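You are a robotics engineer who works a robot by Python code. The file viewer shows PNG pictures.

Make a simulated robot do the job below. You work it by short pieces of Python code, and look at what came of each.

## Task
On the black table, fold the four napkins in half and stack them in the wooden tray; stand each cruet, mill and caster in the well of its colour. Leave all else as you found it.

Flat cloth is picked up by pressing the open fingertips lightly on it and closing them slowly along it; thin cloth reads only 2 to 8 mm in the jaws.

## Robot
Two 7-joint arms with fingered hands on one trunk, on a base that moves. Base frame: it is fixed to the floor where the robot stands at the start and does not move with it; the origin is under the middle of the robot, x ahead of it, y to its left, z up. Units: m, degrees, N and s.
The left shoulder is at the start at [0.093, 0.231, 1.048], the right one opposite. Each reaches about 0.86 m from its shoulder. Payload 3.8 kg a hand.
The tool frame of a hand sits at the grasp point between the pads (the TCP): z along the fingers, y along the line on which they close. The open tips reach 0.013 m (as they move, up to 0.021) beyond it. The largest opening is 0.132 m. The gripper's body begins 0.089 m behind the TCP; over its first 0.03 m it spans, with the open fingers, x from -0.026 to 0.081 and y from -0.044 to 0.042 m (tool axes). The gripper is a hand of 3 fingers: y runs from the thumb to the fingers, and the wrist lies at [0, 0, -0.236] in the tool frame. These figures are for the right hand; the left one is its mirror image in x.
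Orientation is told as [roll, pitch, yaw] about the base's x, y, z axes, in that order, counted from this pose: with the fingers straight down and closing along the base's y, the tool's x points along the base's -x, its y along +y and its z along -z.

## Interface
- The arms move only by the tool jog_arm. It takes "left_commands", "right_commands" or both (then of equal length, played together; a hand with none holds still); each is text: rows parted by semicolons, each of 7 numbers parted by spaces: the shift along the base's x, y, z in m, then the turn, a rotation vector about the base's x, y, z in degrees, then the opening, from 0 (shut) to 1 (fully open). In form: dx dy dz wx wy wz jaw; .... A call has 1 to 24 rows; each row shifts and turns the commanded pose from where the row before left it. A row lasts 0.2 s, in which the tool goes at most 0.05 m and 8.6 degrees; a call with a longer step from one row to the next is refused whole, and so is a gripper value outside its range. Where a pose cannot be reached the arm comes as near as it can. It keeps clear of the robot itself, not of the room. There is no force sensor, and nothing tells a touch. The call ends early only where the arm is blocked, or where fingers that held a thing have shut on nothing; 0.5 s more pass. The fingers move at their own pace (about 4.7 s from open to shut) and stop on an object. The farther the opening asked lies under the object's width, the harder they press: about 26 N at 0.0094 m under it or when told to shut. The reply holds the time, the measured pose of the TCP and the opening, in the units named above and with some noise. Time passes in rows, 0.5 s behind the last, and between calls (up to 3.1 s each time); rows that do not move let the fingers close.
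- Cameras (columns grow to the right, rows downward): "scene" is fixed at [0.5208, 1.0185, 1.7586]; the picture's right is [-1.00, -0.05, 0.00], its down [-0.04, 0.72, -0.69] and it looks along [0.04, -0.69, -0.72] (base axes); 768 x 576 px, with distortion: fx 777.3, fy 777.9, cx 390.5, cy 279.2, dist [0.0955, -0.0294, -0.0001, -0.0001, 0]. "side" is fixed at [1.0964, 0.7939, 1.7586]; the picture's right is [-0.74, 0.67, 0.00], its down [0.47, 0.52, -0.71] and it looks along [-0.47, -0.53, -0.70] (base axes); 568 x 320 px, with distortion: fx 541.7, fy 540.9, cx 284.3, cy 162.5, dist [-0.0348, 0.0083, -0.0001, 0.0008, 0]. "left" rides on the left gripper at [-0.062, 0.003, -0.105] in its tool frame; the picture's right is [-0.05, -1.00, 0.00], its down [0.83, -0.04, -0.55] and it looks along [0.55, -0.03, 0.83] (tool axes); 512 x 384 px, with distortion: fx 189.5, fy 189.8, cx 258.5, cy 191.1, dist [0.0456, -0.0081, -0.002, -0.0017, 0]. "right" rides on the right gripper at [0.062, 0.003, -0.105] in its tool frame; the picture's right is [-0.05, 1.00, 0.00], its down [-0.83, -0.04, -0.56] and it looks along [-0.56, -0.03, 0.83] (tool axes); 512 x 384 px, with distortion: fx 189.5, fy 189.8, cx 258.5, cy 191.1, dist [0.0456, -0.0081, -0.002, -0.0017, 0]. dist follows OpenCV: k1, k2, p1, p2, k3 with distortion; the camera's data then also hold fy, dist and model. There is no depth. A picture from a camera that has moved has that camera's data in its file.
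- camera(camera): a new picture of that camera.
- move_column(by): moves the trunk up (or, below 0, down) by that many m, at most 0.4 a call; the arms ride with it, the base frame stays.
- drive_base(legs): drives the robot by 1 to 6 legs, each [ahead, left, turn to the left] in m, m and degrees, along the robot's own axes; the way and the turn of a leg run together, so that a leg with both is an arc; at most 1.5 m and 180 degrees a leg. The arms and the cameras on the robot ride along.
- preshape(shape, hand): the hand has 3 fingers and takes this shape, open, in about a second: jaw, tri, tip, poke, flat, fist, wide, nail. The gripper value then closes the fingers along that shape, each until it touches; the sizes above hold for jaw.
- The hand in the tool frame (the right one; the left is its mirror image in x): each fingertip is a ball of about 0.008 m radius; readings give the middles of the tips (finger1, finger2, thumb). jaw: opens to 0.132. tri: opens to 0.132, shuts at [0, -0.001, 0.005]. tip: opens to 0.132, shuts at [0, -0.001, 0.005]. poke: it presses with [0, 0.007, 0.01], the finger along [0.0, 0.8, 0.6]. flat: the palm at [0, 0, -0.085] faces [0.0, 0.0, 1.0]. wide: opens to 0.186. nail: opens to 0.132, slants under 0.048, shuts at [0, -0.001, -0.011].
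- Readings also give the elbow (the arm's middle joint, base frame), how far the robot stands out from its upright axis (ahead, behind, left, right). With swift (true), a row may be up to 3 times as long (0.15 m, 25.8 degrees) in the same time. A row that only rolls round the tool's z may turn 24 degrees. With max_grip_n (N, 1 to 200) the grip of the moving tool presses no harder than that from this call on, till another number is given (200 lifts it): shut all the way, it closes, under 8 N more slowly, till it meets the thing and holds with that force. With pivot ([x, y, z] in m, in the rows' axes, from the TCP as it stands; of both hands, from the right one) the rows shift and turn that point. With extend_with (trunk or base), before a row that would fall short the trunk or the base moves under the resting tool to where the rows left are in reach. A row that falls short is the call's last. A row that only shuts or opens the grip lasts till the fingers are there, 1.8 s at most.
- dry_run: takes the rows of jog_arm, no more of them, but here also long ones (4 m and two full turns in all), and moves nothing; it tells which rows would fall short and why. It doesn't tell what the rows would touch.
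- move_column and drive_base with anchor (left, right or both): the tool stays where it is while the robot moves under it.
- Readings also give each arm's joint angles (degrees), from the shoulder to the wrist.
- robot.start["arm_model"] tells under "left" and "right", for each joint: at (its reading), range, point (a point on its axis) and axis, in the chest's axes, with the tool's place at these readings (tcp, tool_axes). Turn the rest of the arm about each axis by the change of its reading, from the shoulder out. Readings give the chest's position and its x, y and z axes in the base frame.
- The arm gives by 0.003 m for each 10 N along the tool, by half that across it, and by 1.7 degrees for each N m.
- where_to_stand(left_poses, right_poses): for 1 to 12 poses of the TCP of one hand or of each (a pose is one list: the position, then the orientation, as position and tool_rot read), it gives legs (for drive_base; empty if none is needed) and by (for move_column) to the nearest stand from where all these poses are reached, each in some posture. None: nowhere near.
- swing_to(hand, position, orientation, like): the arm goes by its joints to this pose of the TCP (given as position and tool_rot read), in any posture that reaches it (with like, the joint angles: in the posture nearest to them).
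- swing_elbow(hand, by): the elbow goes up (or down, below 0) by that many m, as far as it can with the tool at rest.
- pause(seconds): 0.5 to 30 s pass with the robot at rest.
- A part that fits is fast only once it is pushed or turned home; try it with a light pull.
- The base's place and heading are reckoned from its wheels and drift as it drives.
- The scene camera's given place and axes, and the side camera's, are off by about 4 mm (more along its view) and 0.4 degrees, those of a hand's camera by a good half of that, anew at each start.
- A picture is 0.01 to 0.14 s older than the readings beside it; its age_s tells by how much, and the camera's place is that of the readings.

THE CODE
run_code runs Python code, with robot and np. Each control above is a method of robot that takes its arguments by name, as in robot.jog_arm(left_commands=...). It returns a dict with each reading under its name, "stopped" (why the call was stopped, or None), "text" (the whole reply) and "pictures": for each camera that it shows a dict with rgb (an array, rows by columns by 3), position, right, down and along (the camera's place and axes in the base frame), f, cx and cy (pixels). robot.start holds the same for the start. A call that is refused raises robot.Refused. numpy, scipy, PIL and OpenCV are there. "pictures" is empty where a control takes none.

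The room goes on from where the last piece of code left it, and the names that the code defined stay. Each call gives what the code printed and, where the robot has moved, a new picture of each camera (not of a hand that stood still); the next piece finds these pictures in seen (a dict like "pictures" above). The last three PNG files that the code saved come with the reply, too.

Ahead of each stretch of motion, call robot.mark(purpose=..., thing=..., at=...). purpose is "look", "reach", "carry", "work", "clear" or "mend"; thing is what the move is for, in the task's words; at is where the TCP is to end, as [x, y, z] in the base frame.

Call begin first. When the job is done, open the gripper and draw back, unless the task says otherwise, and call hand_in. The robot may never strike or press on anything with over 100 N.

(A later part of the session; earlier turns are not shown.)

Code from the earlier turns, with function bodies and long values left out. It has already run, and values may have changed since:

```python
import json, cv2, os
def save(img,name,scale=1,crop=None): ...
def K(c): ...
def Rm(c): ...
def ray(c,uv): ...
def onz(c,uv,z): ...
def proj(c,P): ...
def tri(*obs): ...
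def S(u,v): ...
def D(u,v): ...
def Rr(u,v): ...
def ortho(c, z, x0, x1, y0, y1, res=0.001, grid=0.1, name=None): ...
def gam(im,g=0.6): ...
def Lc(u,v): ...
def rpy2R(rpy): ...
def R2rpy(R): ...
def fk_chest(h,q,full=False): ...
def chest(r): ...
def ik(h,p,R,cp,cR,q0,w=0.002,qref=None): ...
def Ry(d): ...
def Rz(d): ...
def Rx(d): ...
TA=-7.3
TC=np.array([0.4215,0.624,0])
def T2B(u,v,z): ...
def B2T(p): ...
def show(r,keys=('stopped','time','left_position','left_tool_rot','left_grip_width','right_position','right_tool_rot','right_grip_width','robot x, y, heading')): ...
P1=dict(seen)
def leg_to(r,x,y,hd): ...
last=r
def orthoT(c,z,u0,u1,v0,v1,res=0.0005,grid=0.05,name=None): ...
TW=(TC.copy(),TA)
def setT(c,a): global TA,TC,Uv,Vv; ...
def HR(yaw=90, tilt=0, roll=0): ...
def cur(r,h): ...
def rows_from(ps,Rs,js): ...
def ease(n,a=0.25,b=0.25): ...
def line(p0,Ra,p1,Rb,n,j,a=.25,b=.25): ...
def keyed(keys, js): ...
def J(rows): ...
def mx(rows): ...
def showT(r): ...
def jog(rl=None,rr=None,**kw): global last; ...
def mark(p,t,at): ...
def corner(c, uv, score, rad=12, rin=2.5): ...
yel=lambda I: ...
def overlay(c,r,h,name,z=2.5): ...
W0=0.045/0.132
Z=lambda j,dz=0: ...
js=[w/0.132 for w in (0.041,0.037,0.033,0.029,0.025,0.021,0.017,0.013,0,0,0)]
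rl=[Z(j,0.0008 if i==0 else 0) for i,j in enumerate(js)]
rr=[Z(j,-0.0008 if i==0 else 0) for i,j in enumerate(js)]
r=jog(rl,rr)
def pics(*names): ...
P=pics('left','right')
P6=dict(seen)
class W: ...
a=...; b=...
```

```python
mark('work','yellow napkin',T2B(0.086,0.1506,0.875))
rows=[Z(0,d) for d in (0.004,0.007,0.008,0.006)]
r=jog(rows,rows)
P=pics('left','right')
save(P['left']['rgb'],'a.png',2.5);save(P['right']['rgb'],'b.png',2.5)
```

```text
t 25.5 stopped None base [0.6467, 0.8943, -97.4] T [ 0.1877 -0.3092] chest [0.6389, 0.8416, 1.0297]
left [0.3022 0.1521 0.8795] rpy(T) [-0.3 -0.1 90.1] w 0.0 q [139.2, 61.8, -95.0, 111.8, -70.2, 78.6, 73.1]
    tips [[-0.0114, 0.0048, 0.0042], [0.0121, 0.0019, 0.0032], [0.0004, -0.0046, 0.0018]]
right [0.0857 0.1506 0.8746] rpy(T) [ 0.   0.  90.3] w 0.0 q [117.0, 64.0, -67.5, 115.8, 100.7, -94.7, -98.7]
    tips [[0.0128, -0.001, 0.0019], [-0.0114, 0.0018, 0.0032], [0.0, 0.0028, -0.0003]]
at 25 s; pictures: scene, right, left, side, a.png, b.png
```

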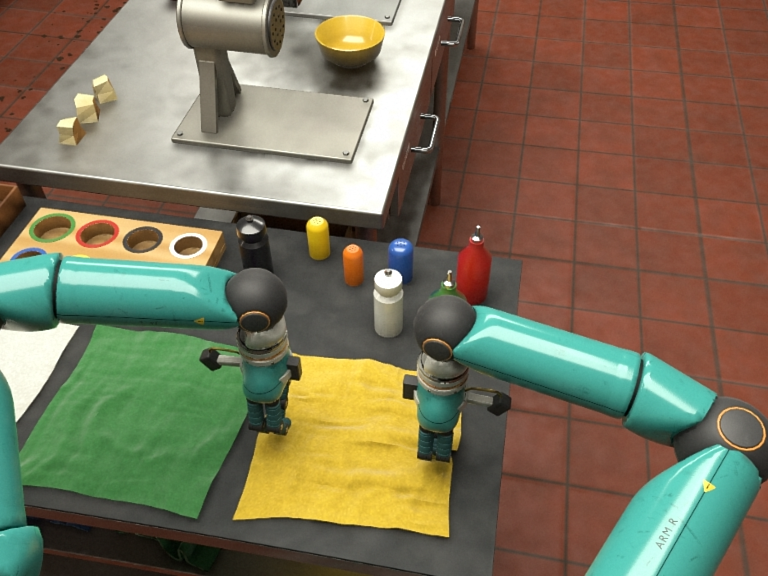

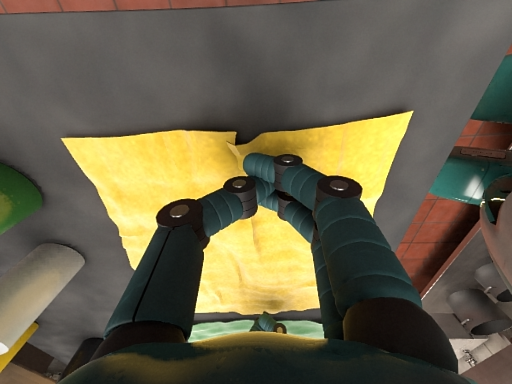

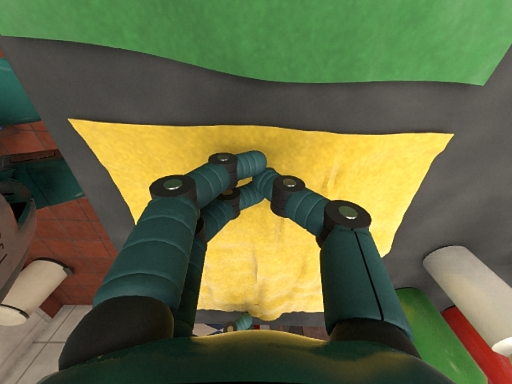

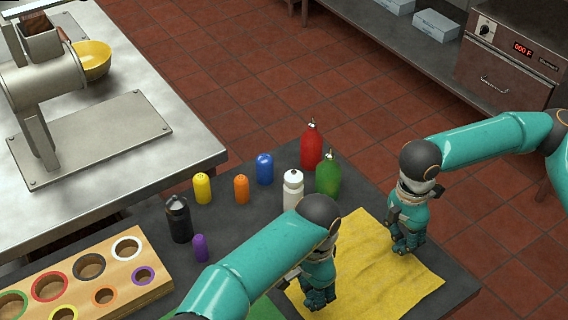

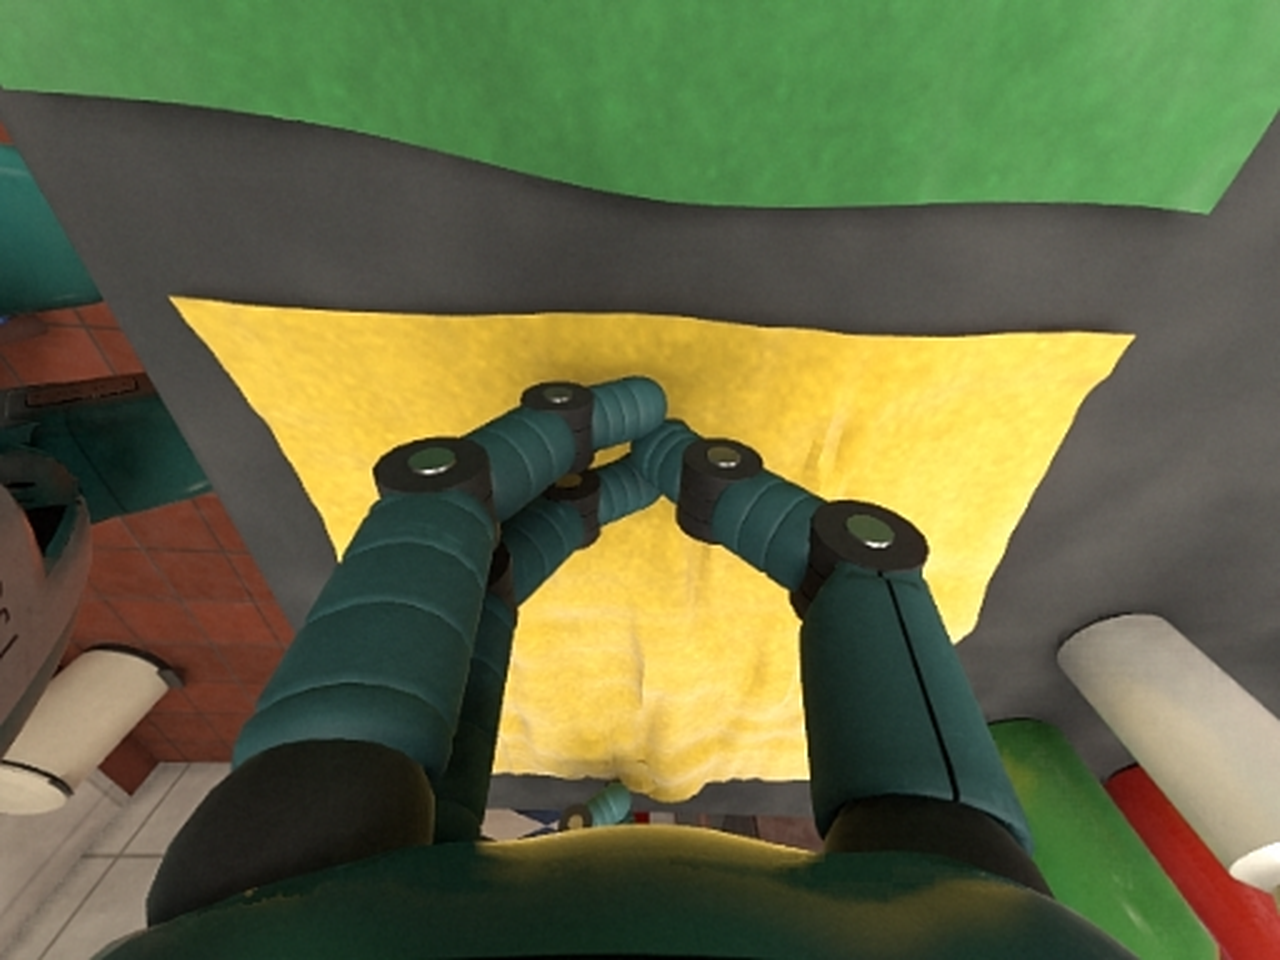

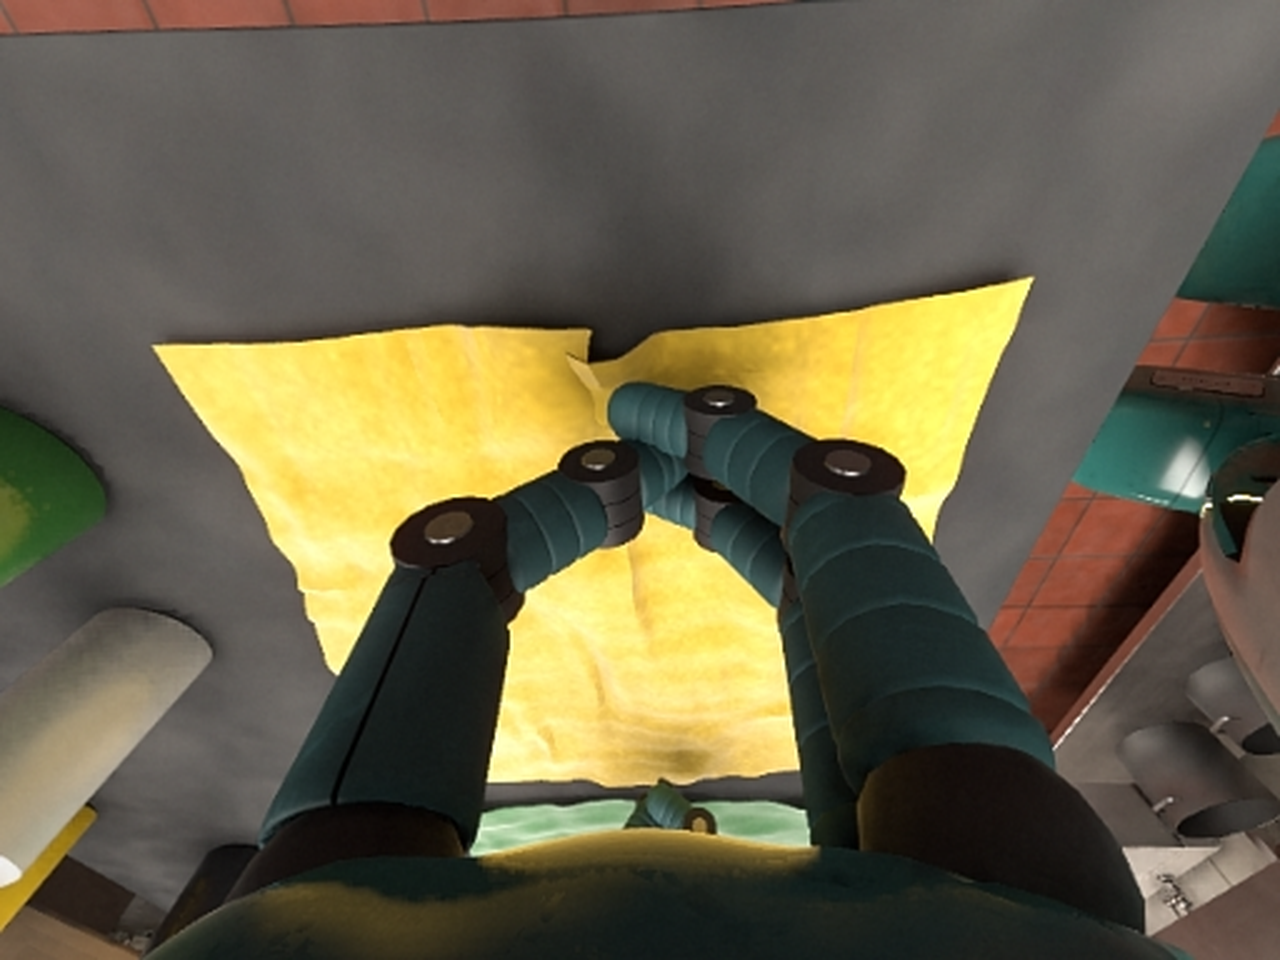

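```python
P7=dict(P); r7=last
def enh(im,k=3):
    g=im.astype('f4'); b=cv2.GaussianBlur(g,(0,0),25); return np.clip(b*0.8+k*(cv2.GaussianBlur(g,(0,0),1.5)-b),0,255).astype('u1')
a=orthoT(P7['right'],0.844,0.03,0.25,0.0,0.32,res=0.00035);b=orthoT(P7['left'],0.845,0.14,0.36,0.0,0.32,res=0.00035)
save(np.hstack([b,a]),'a.png')
a=orthoT(P7['right'],0.844,0.03,0.25,0.0,0.32,res=0.00035,grid=0);b=orthoT(P7['left'],0.845,0.14,0.36,0.0,0.32,res=0.00035,grid=0)
save(np.hstack([enh(b),enh(a)]),'b.png')
```

```text
at 25 s; pictures: a.png, b.png
```

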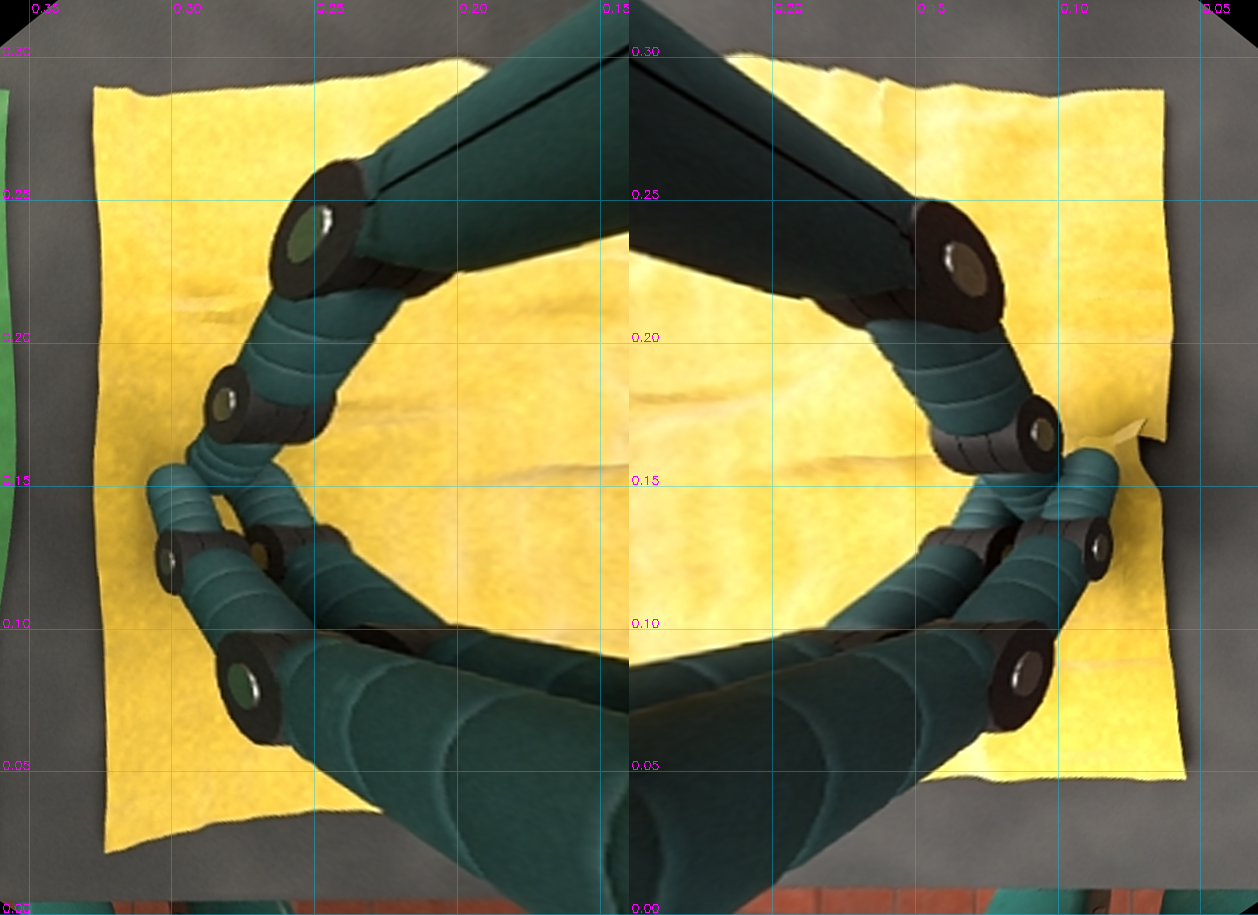

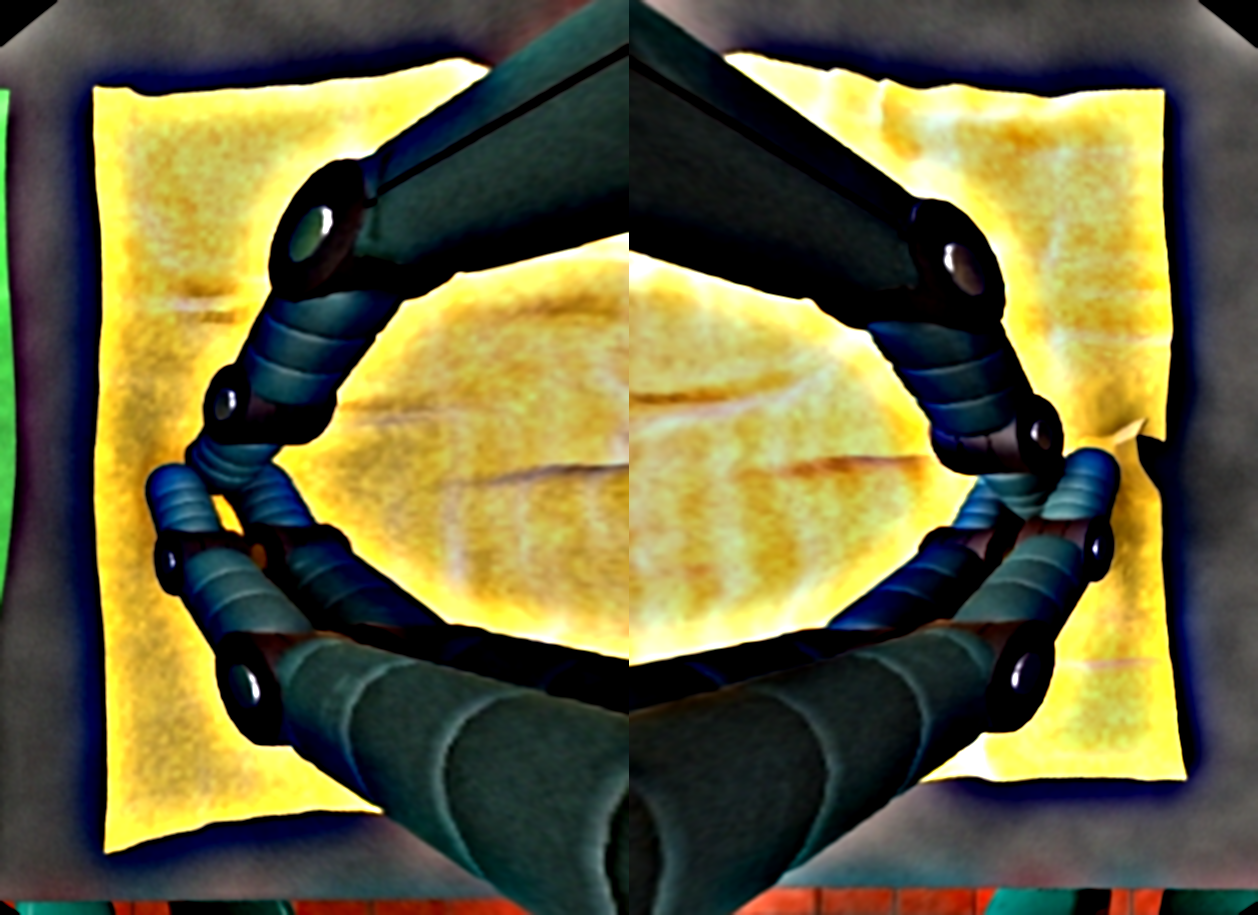

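```python
mark('mend','yellow napkin',T2B(0.100,0.167,0.85))
W0=0.08/0.132
def go(h,keys,js): return keyed([(0,*cur(last,h))]+[(k[0],T2B(*k[1]),k[2]) for k in keys],js)
rl=go('left',[(12,(0.289,0.158,0.872),HR()),(18,(0.289,0.158,0.8545),HR())],W0)
rr=go('right',[(12,(0.100,0.167,0.869),HR()),(18,(0.100,0.167,0.8497),HR())],W0)
r=jog(rl,rr)
P8=pics('left','right'); r8=last
```

```text
t 30.2 stopped None base [0.6467, 0.8942, -97.4] T [ 0.1877 -0.3091] chest [0.639, 0.842, 1.0294]
left [0.2889 0.1586 0.8566] rpy(T) [ 0.4  0.1 90. ] w 0.0804 q [137.7, 58.4, -96.8, 109.5, -71.3, 76.0, 73.3]
    tips [[-0.0122, 0.0487, 0.0056], [0.0124, 0.0471, 0.005], [-0.0001, -0.0482, 0.0039]]
right [0.1002 0.1671 0.8521] rpy(T) [ 0.3  0.  89.9] w 0.0811 q [115.2, 60.2, -68.9, 111.5, 97.4, -93.5, -99.7]
    tips [[0.0124, 0.0478, 0.0049], [-0.0116, 0.0482, 0.0044], [0.0003, -0.0506, 0.004]]
at 30 s; pictures: scene, right, left, side
```

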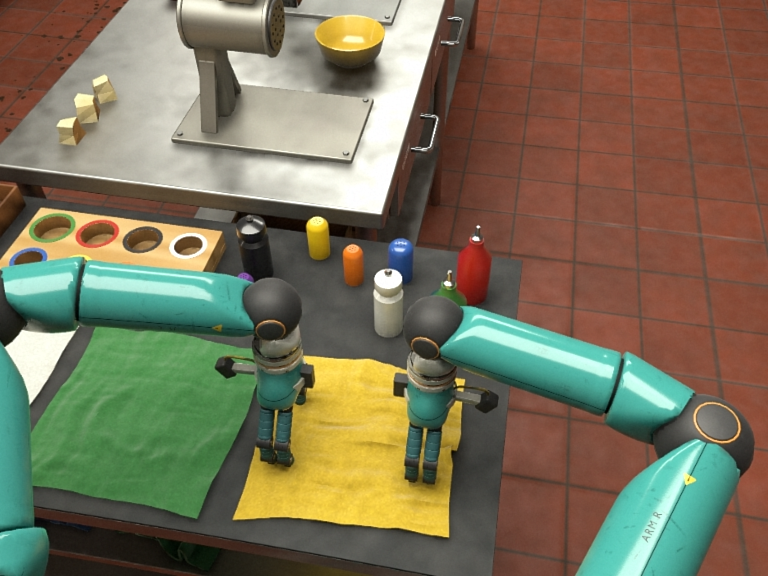

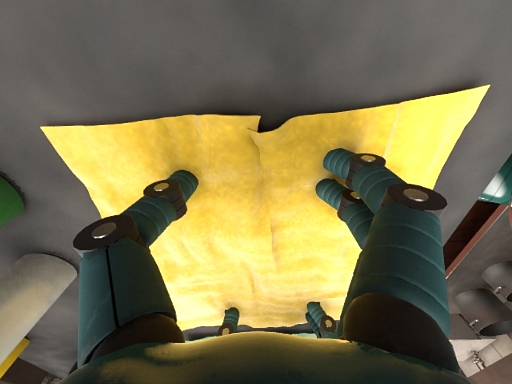

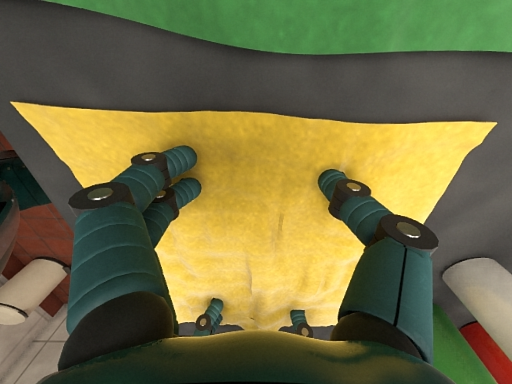

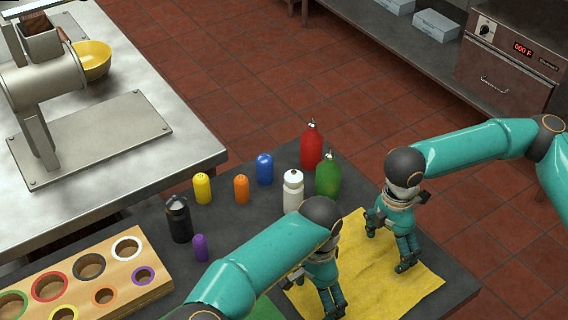

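```python
mark('work','yellow napkin',T2B(0.100,0.167,0.85))
rows=[Z(w/0.132) for w in np.arange(0.076,0.055,-0.004)]
r=jog(rows,rows)
P9=pics('left','right'); r9=last
def pair(PA,PB,name_l='a.png',name_r='b.png',ur=(0.03,0.22),ul=(0.17,0.36),v=(0.0,0.32),res=0.0004):
    save(np.hstack([orthoT(p['left'],0.845,*ul,*v,res=res) for p in(PA,PB)]),name_l)
    save(np.hstack([orthoT(p['right'],0.843,*ur,*v,res=res) for p in(PA,PB)]),name_r)
pair(P8,P9)
```

```text
t 35.0 stopped None base [0.6467, 0.8943, -97.4] T [ 0.1877 -0.3092] chest [0.6391, 0.8422, 1.0291]
left [0.2888 0.1573 0.8568] rpy(T) [ 0.4  0.1 90.1] w 0.0583 q [137.8, 58.5, -96.8, 109.8, -71.3, 76.0, 73.6]
    tips [[-0.0117, 0.0364, 0.0055], [0.0123, 0.0354, 0.0053], [0.0002, -0.039, 0.0042]]
right [0.0999 0.1675 0.8524] rpy(T) [-0.1  0.  89.8] w 0.0617 q [115.2, 60.4, -68.9, 111.7, 97.1, -93.5, -99.5]
    tips [[0.0121, 0.0376, 0.0044], [-0.012, 0.0389, 0.0051], [-0.0004, -0.041, 0.0042]]
at 35 s; pictures: scene, right, left, side, a.png, b.png
```

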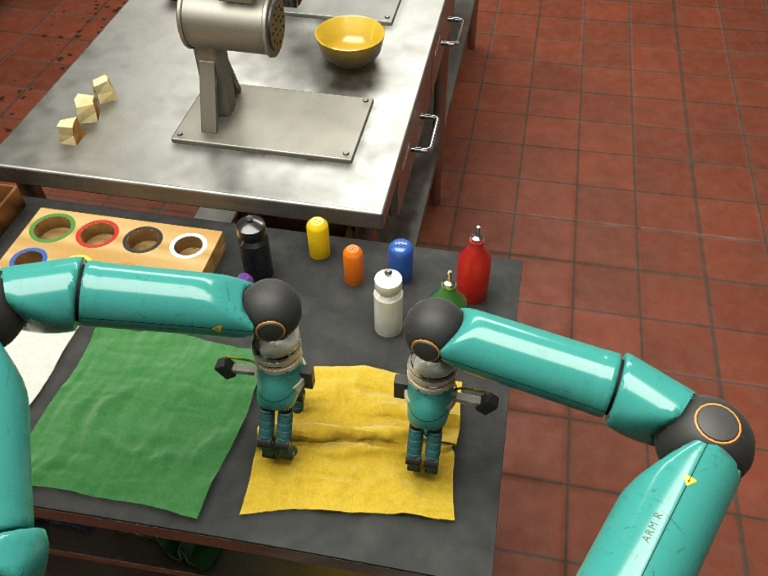

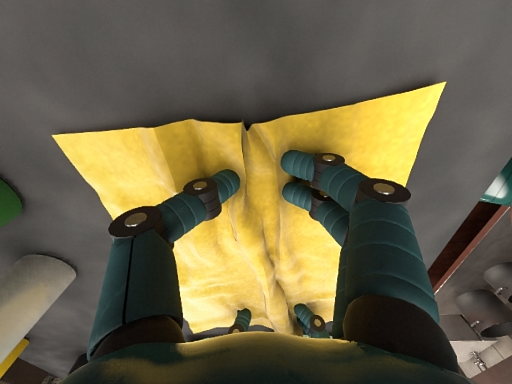

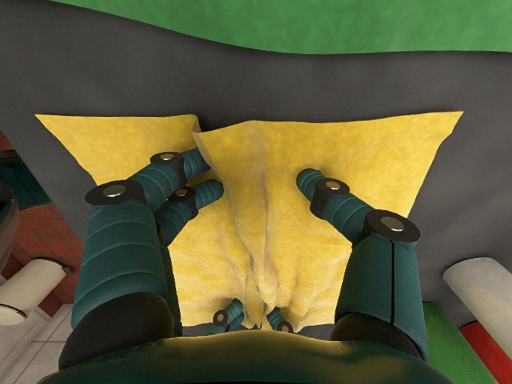

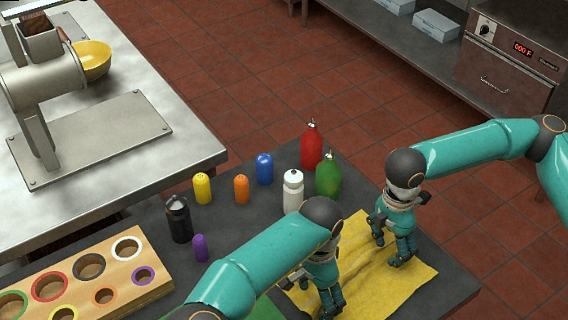

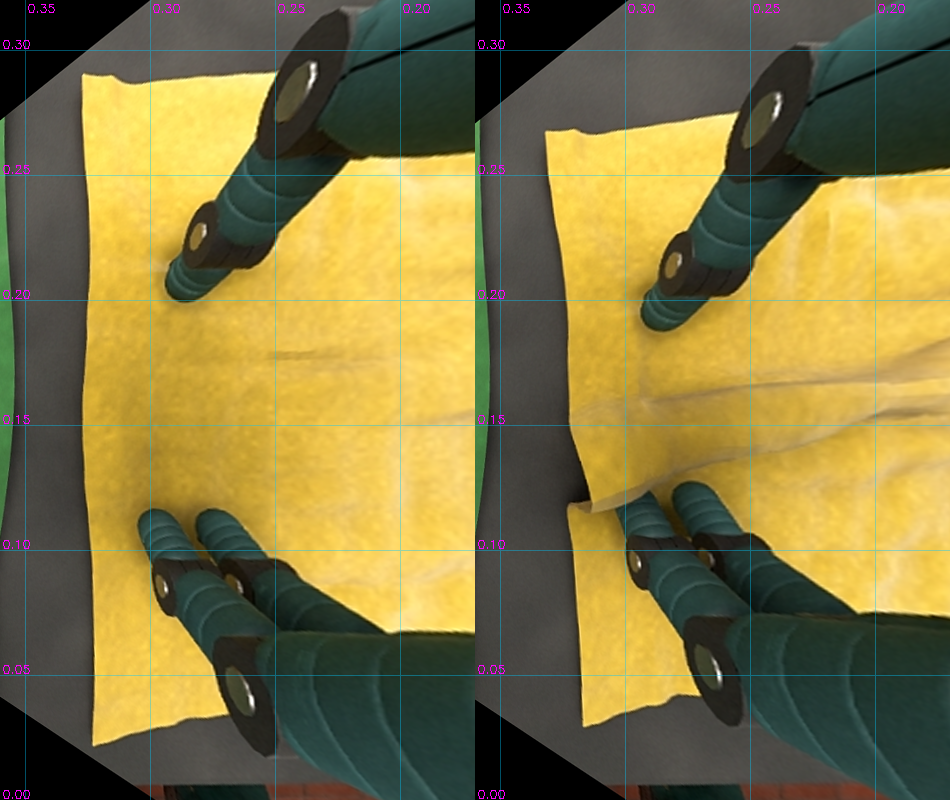

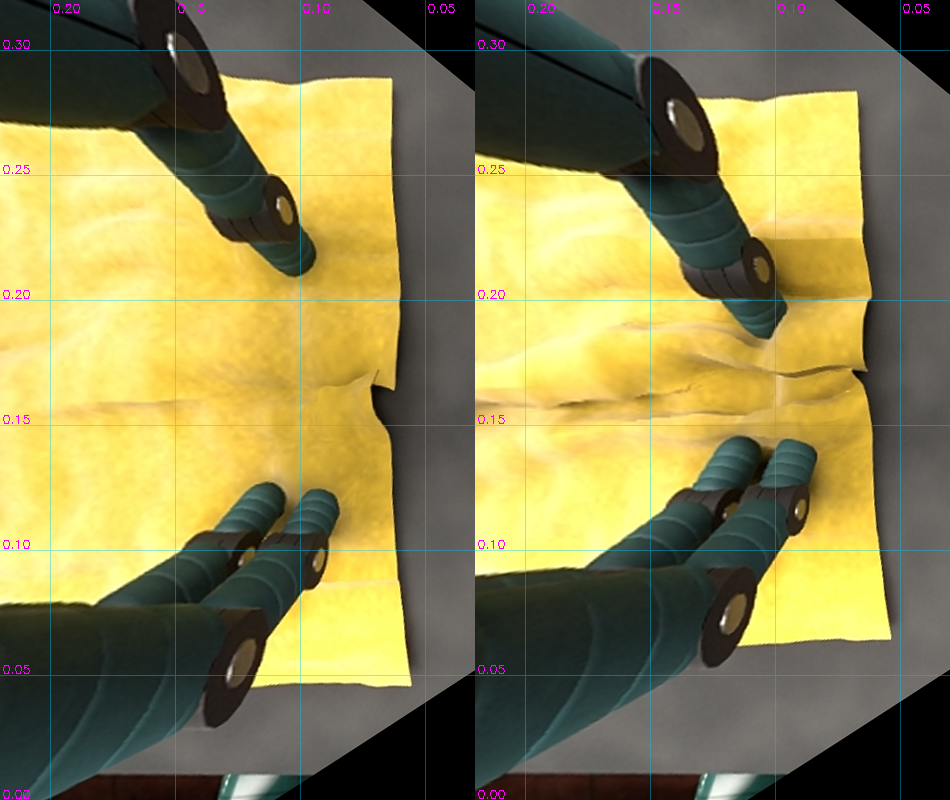

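```python
rl=[Z(w/0.132) for w in (0.051,0.046,0.041,0.036,0.031,0.026,0.021)]
rr=[Z(w/0.132) for w in (0.040,0.040,0.037,0.033,0.029,0.025,0.021)]
r=jog(rl,rr)
P10=pics('left','right'); r10=last
pair(P9,P10)
```

```text
t 37.4 stopped stopped in row 1 (left hand): the held thing left the tool; the commanded pose is now the measured one base [0.6467, 0.8942, -97.4] T [ 0.1877 -0.3091] chest [0.6391, 0.8418, 1.029]
left [0.2886 0.1568 0.8573] rpy(T) [ 0.6  0.1 90.1] w 0.0523 q [137.8, 58.4, -96.7, 109.7, -71.1, 76.2, 73.5]
    tips [[-0.0121, 0.0318, 0.0053], [0.0123, 0.0354, 0.0053], [-0.0003, -0.035, 0.0042]]
right [0.0996 0.1675 0.853 ] rpy(T) [ 0.   0.  89.8] w 0.0437 q [115.3, 60.4, -68.8, 111.7, 97.2, -93.6, -99.5]
    tips [[0.0119, 0.0308, 0.0061], [-0.0116, 0.0304, 0.0055], [-0.0001, -0.0301, 0.0035]]
at 37 s; pictures: scene, right, side, a.png, b.png
```

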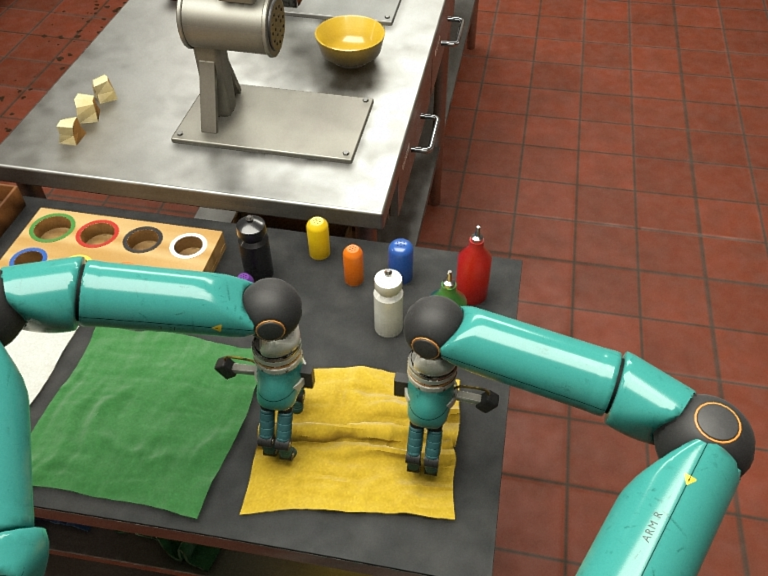

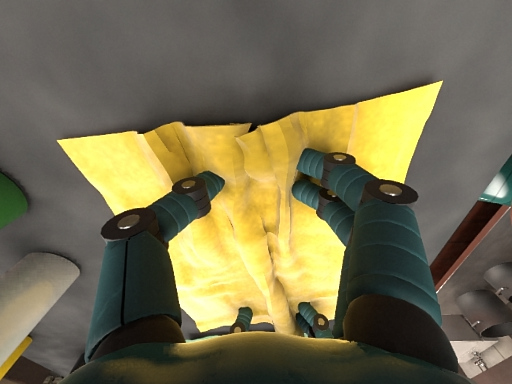

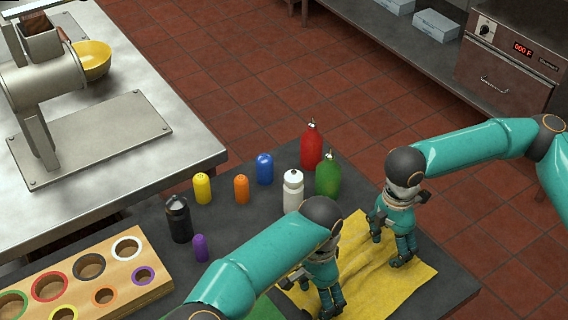

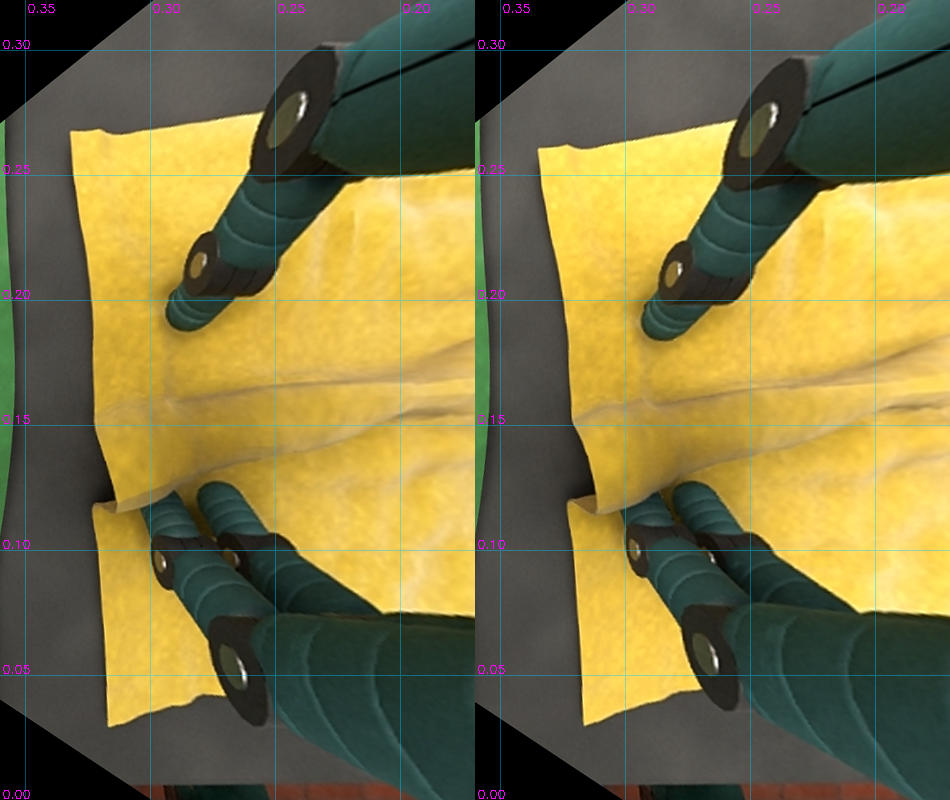

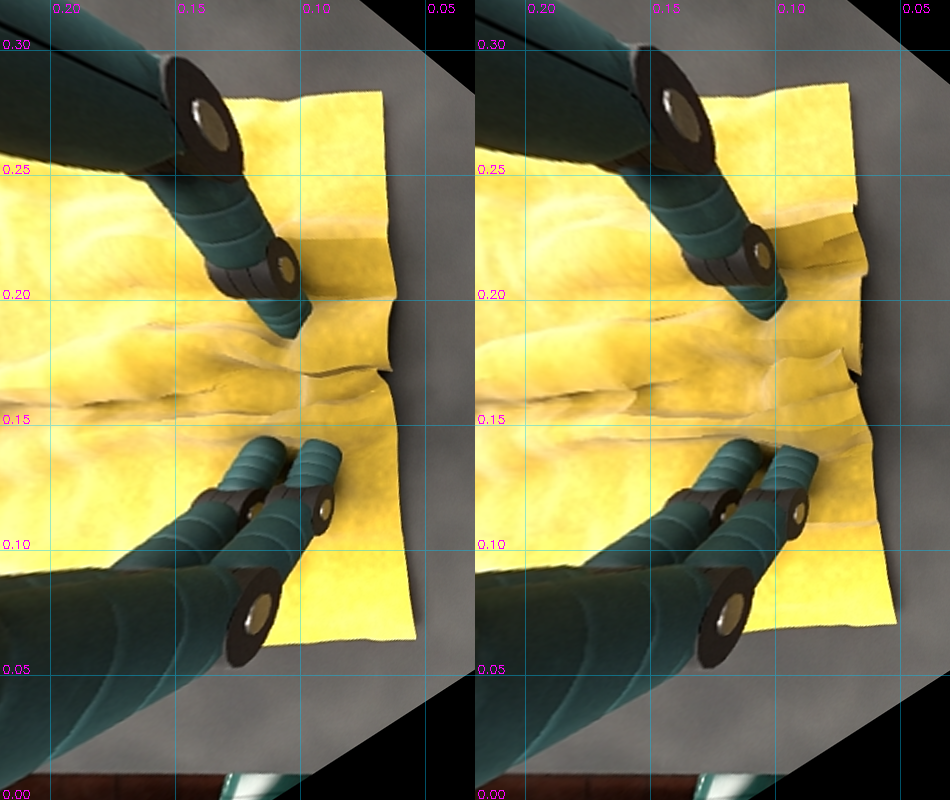

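```python
save(P10['right']['rgb'],'a.png',4,(40,60,460,340));save(P10['left']['rgb'],'b.png',4,(30,90,470,340))
P=pics('scene','side')
save(P['scene']['rgb'],'c.png',5,(230,350,480,530))
```

```text
at 37 s; pictures: a.png, b.png, c.png
```

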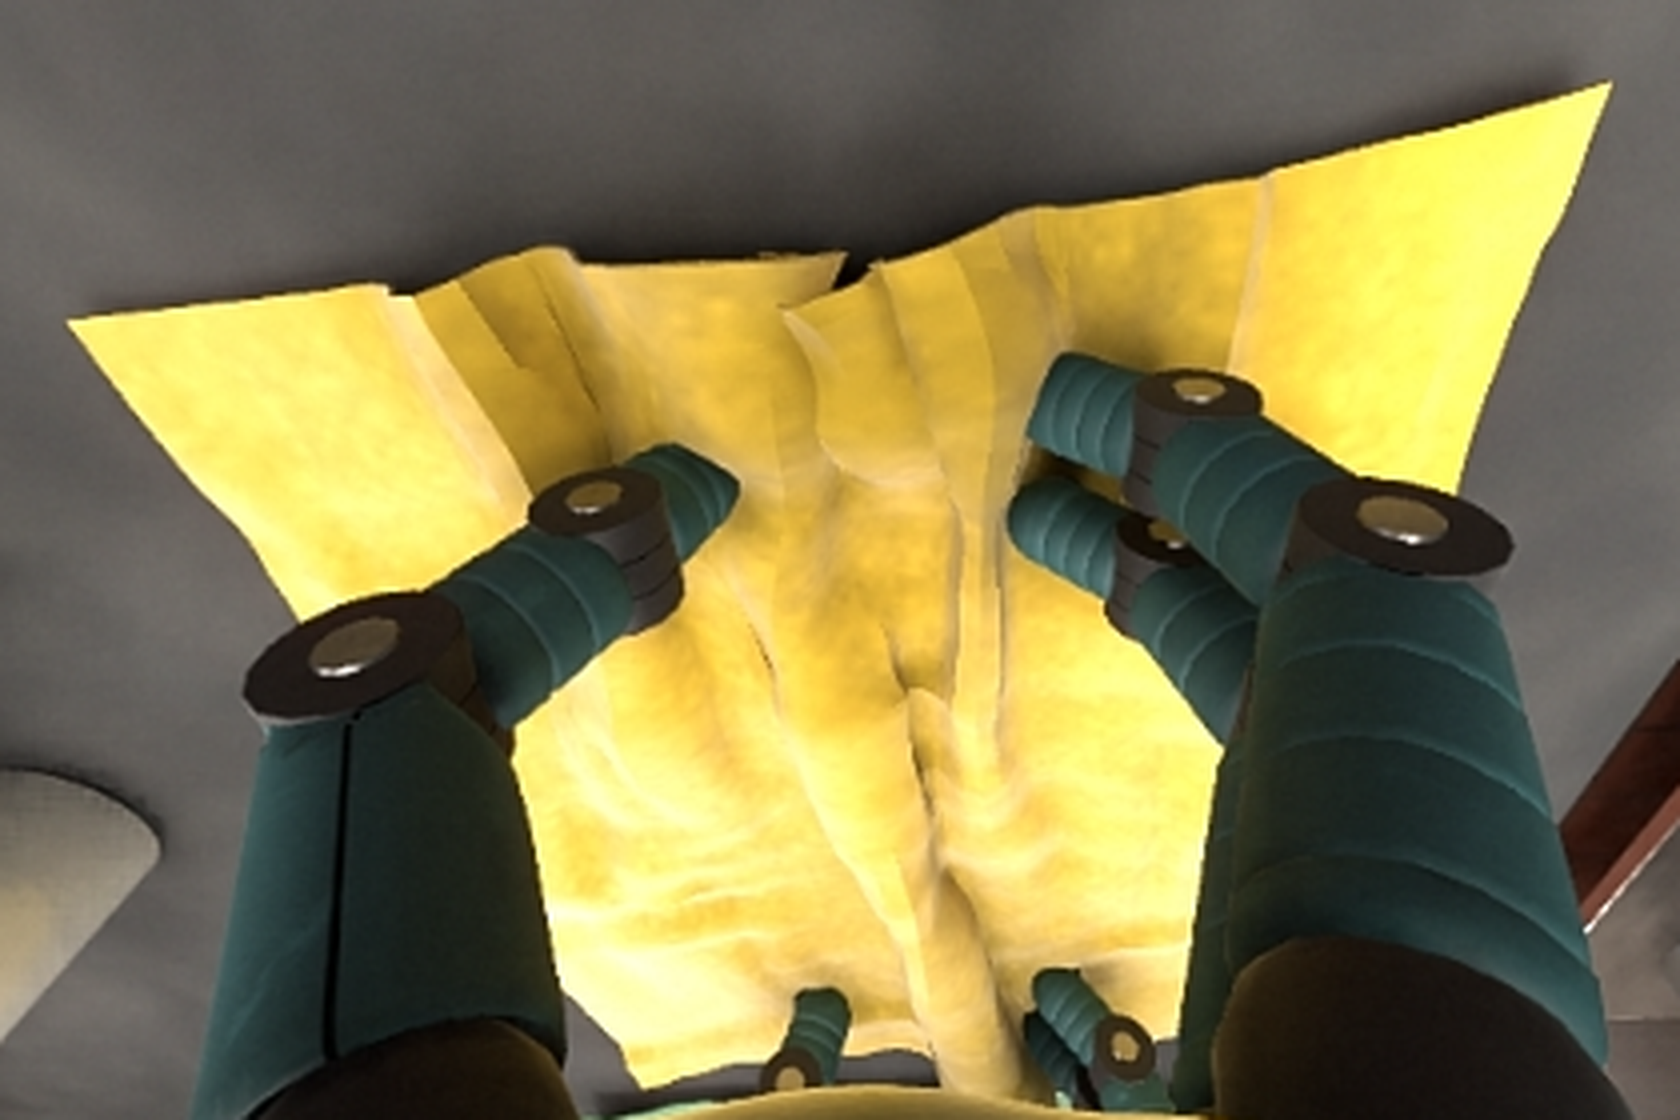

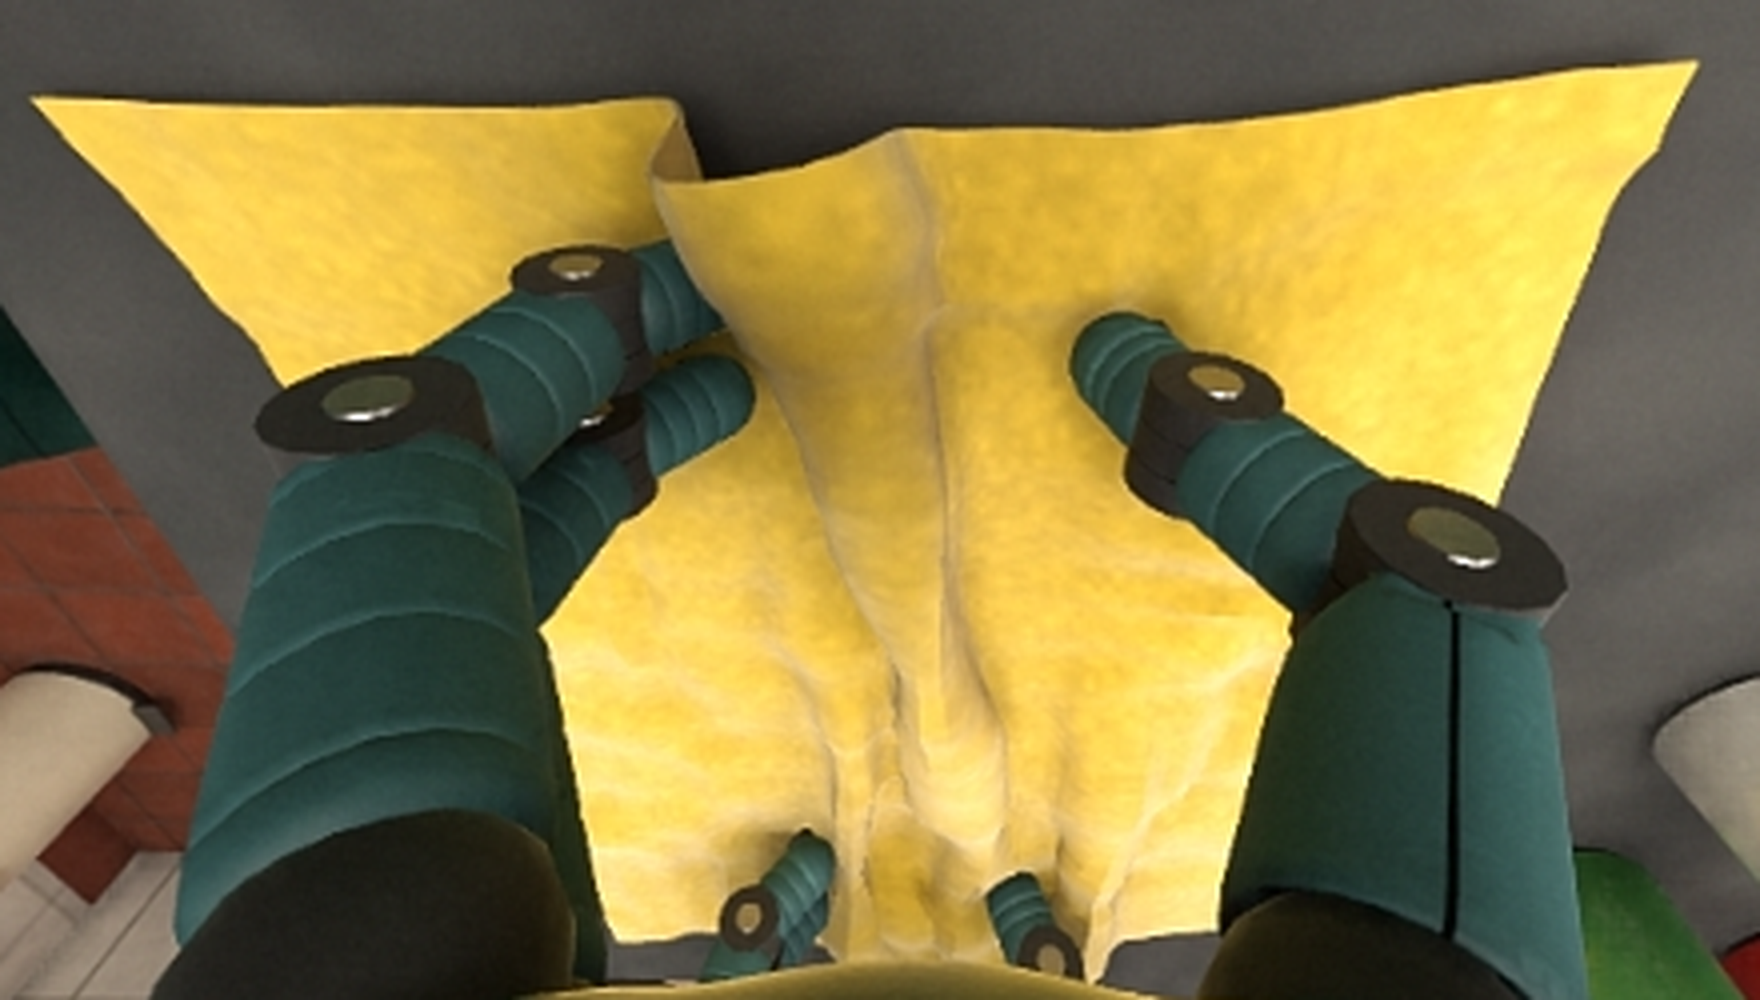

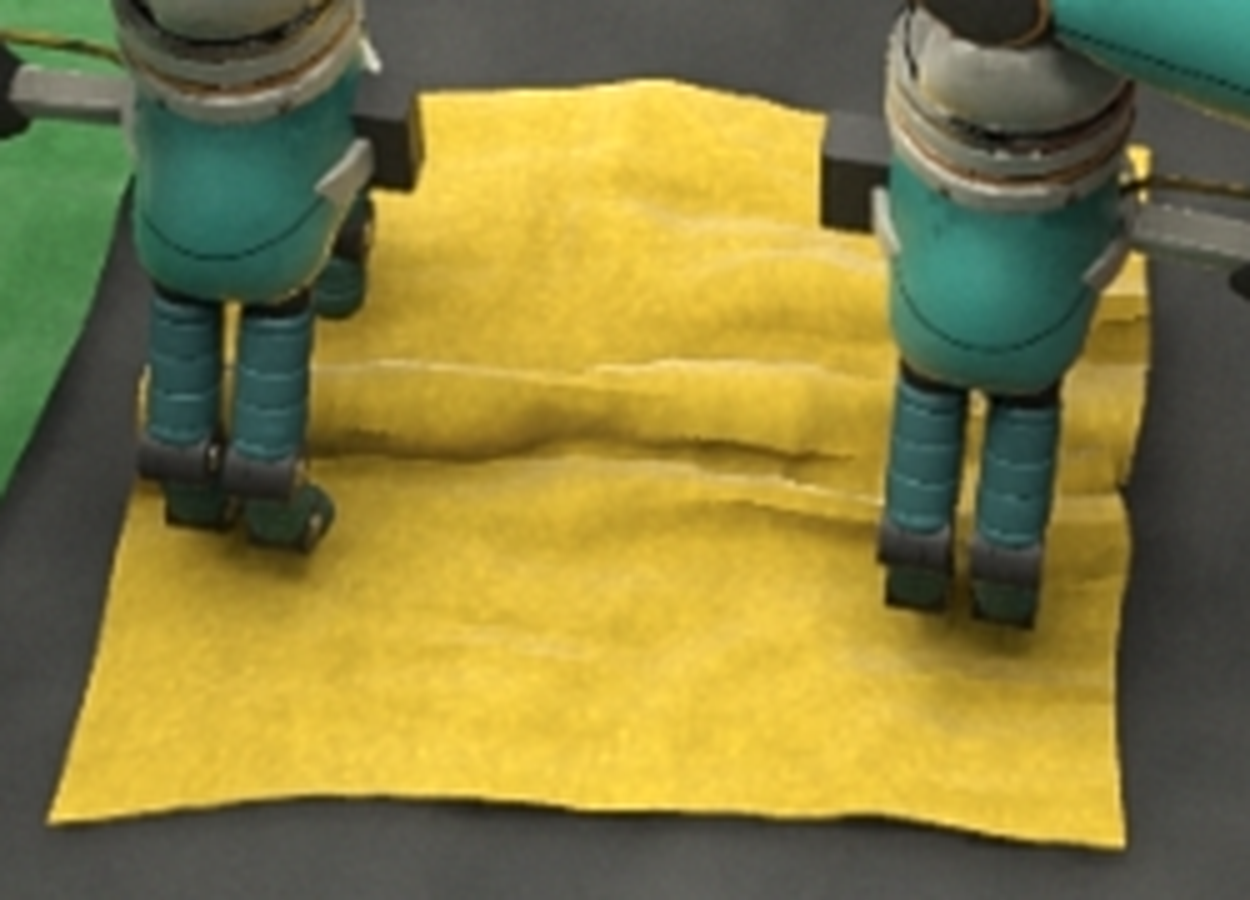

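```python
rl=[Z(0.052/0.132,-0.002),Z(0),Z(0),Z(0)]
rr=[Z(0.044/0.132,-0.0025),Z(0),Z(0),Z(0)]
r=jog(rl,rr)
P11=pics('left','right'); r11=last
save(P11['right']['rgb'],'a.png',3,(40,60,460,340));save(P11['left']['rgb'],'b.png',3,(30,60,470,340))
```

```text
t 41.1 stopped None base [0.6467, 0.8943, -97.4] T [ 0.1877 -0.3092] chest [0.6391, 0.8423, 1.0291]
left [0.2884 0.1577 0.8565] rpy(T) [ 0.4  0.2 90.1] w 0.006 q [137.7, 58.5, -96.7, 109.7, -71.4, 75.9, 73.6]
    tips [[-0.0119, 0.0153, 0.0028], [0.012, 0.011, 0.0043], [0.0003, -0.0003, 0.0015]]
right [0.1    0.1669 0.8525] rpy(T) [-0.1  0.  89.8] w 0.0029 q [115.2, 60.4, -68.8, 111.8, 97.1, -93.5, -99.4]
    tips [[0.0126, 0.0032, 0.0026], [-0.0119, -0.0028, 0.0027], [-0.0004, -0.0054, 0.0001]]
at 41 s; pictures: scene, right, left, side, a.png, b.png
```

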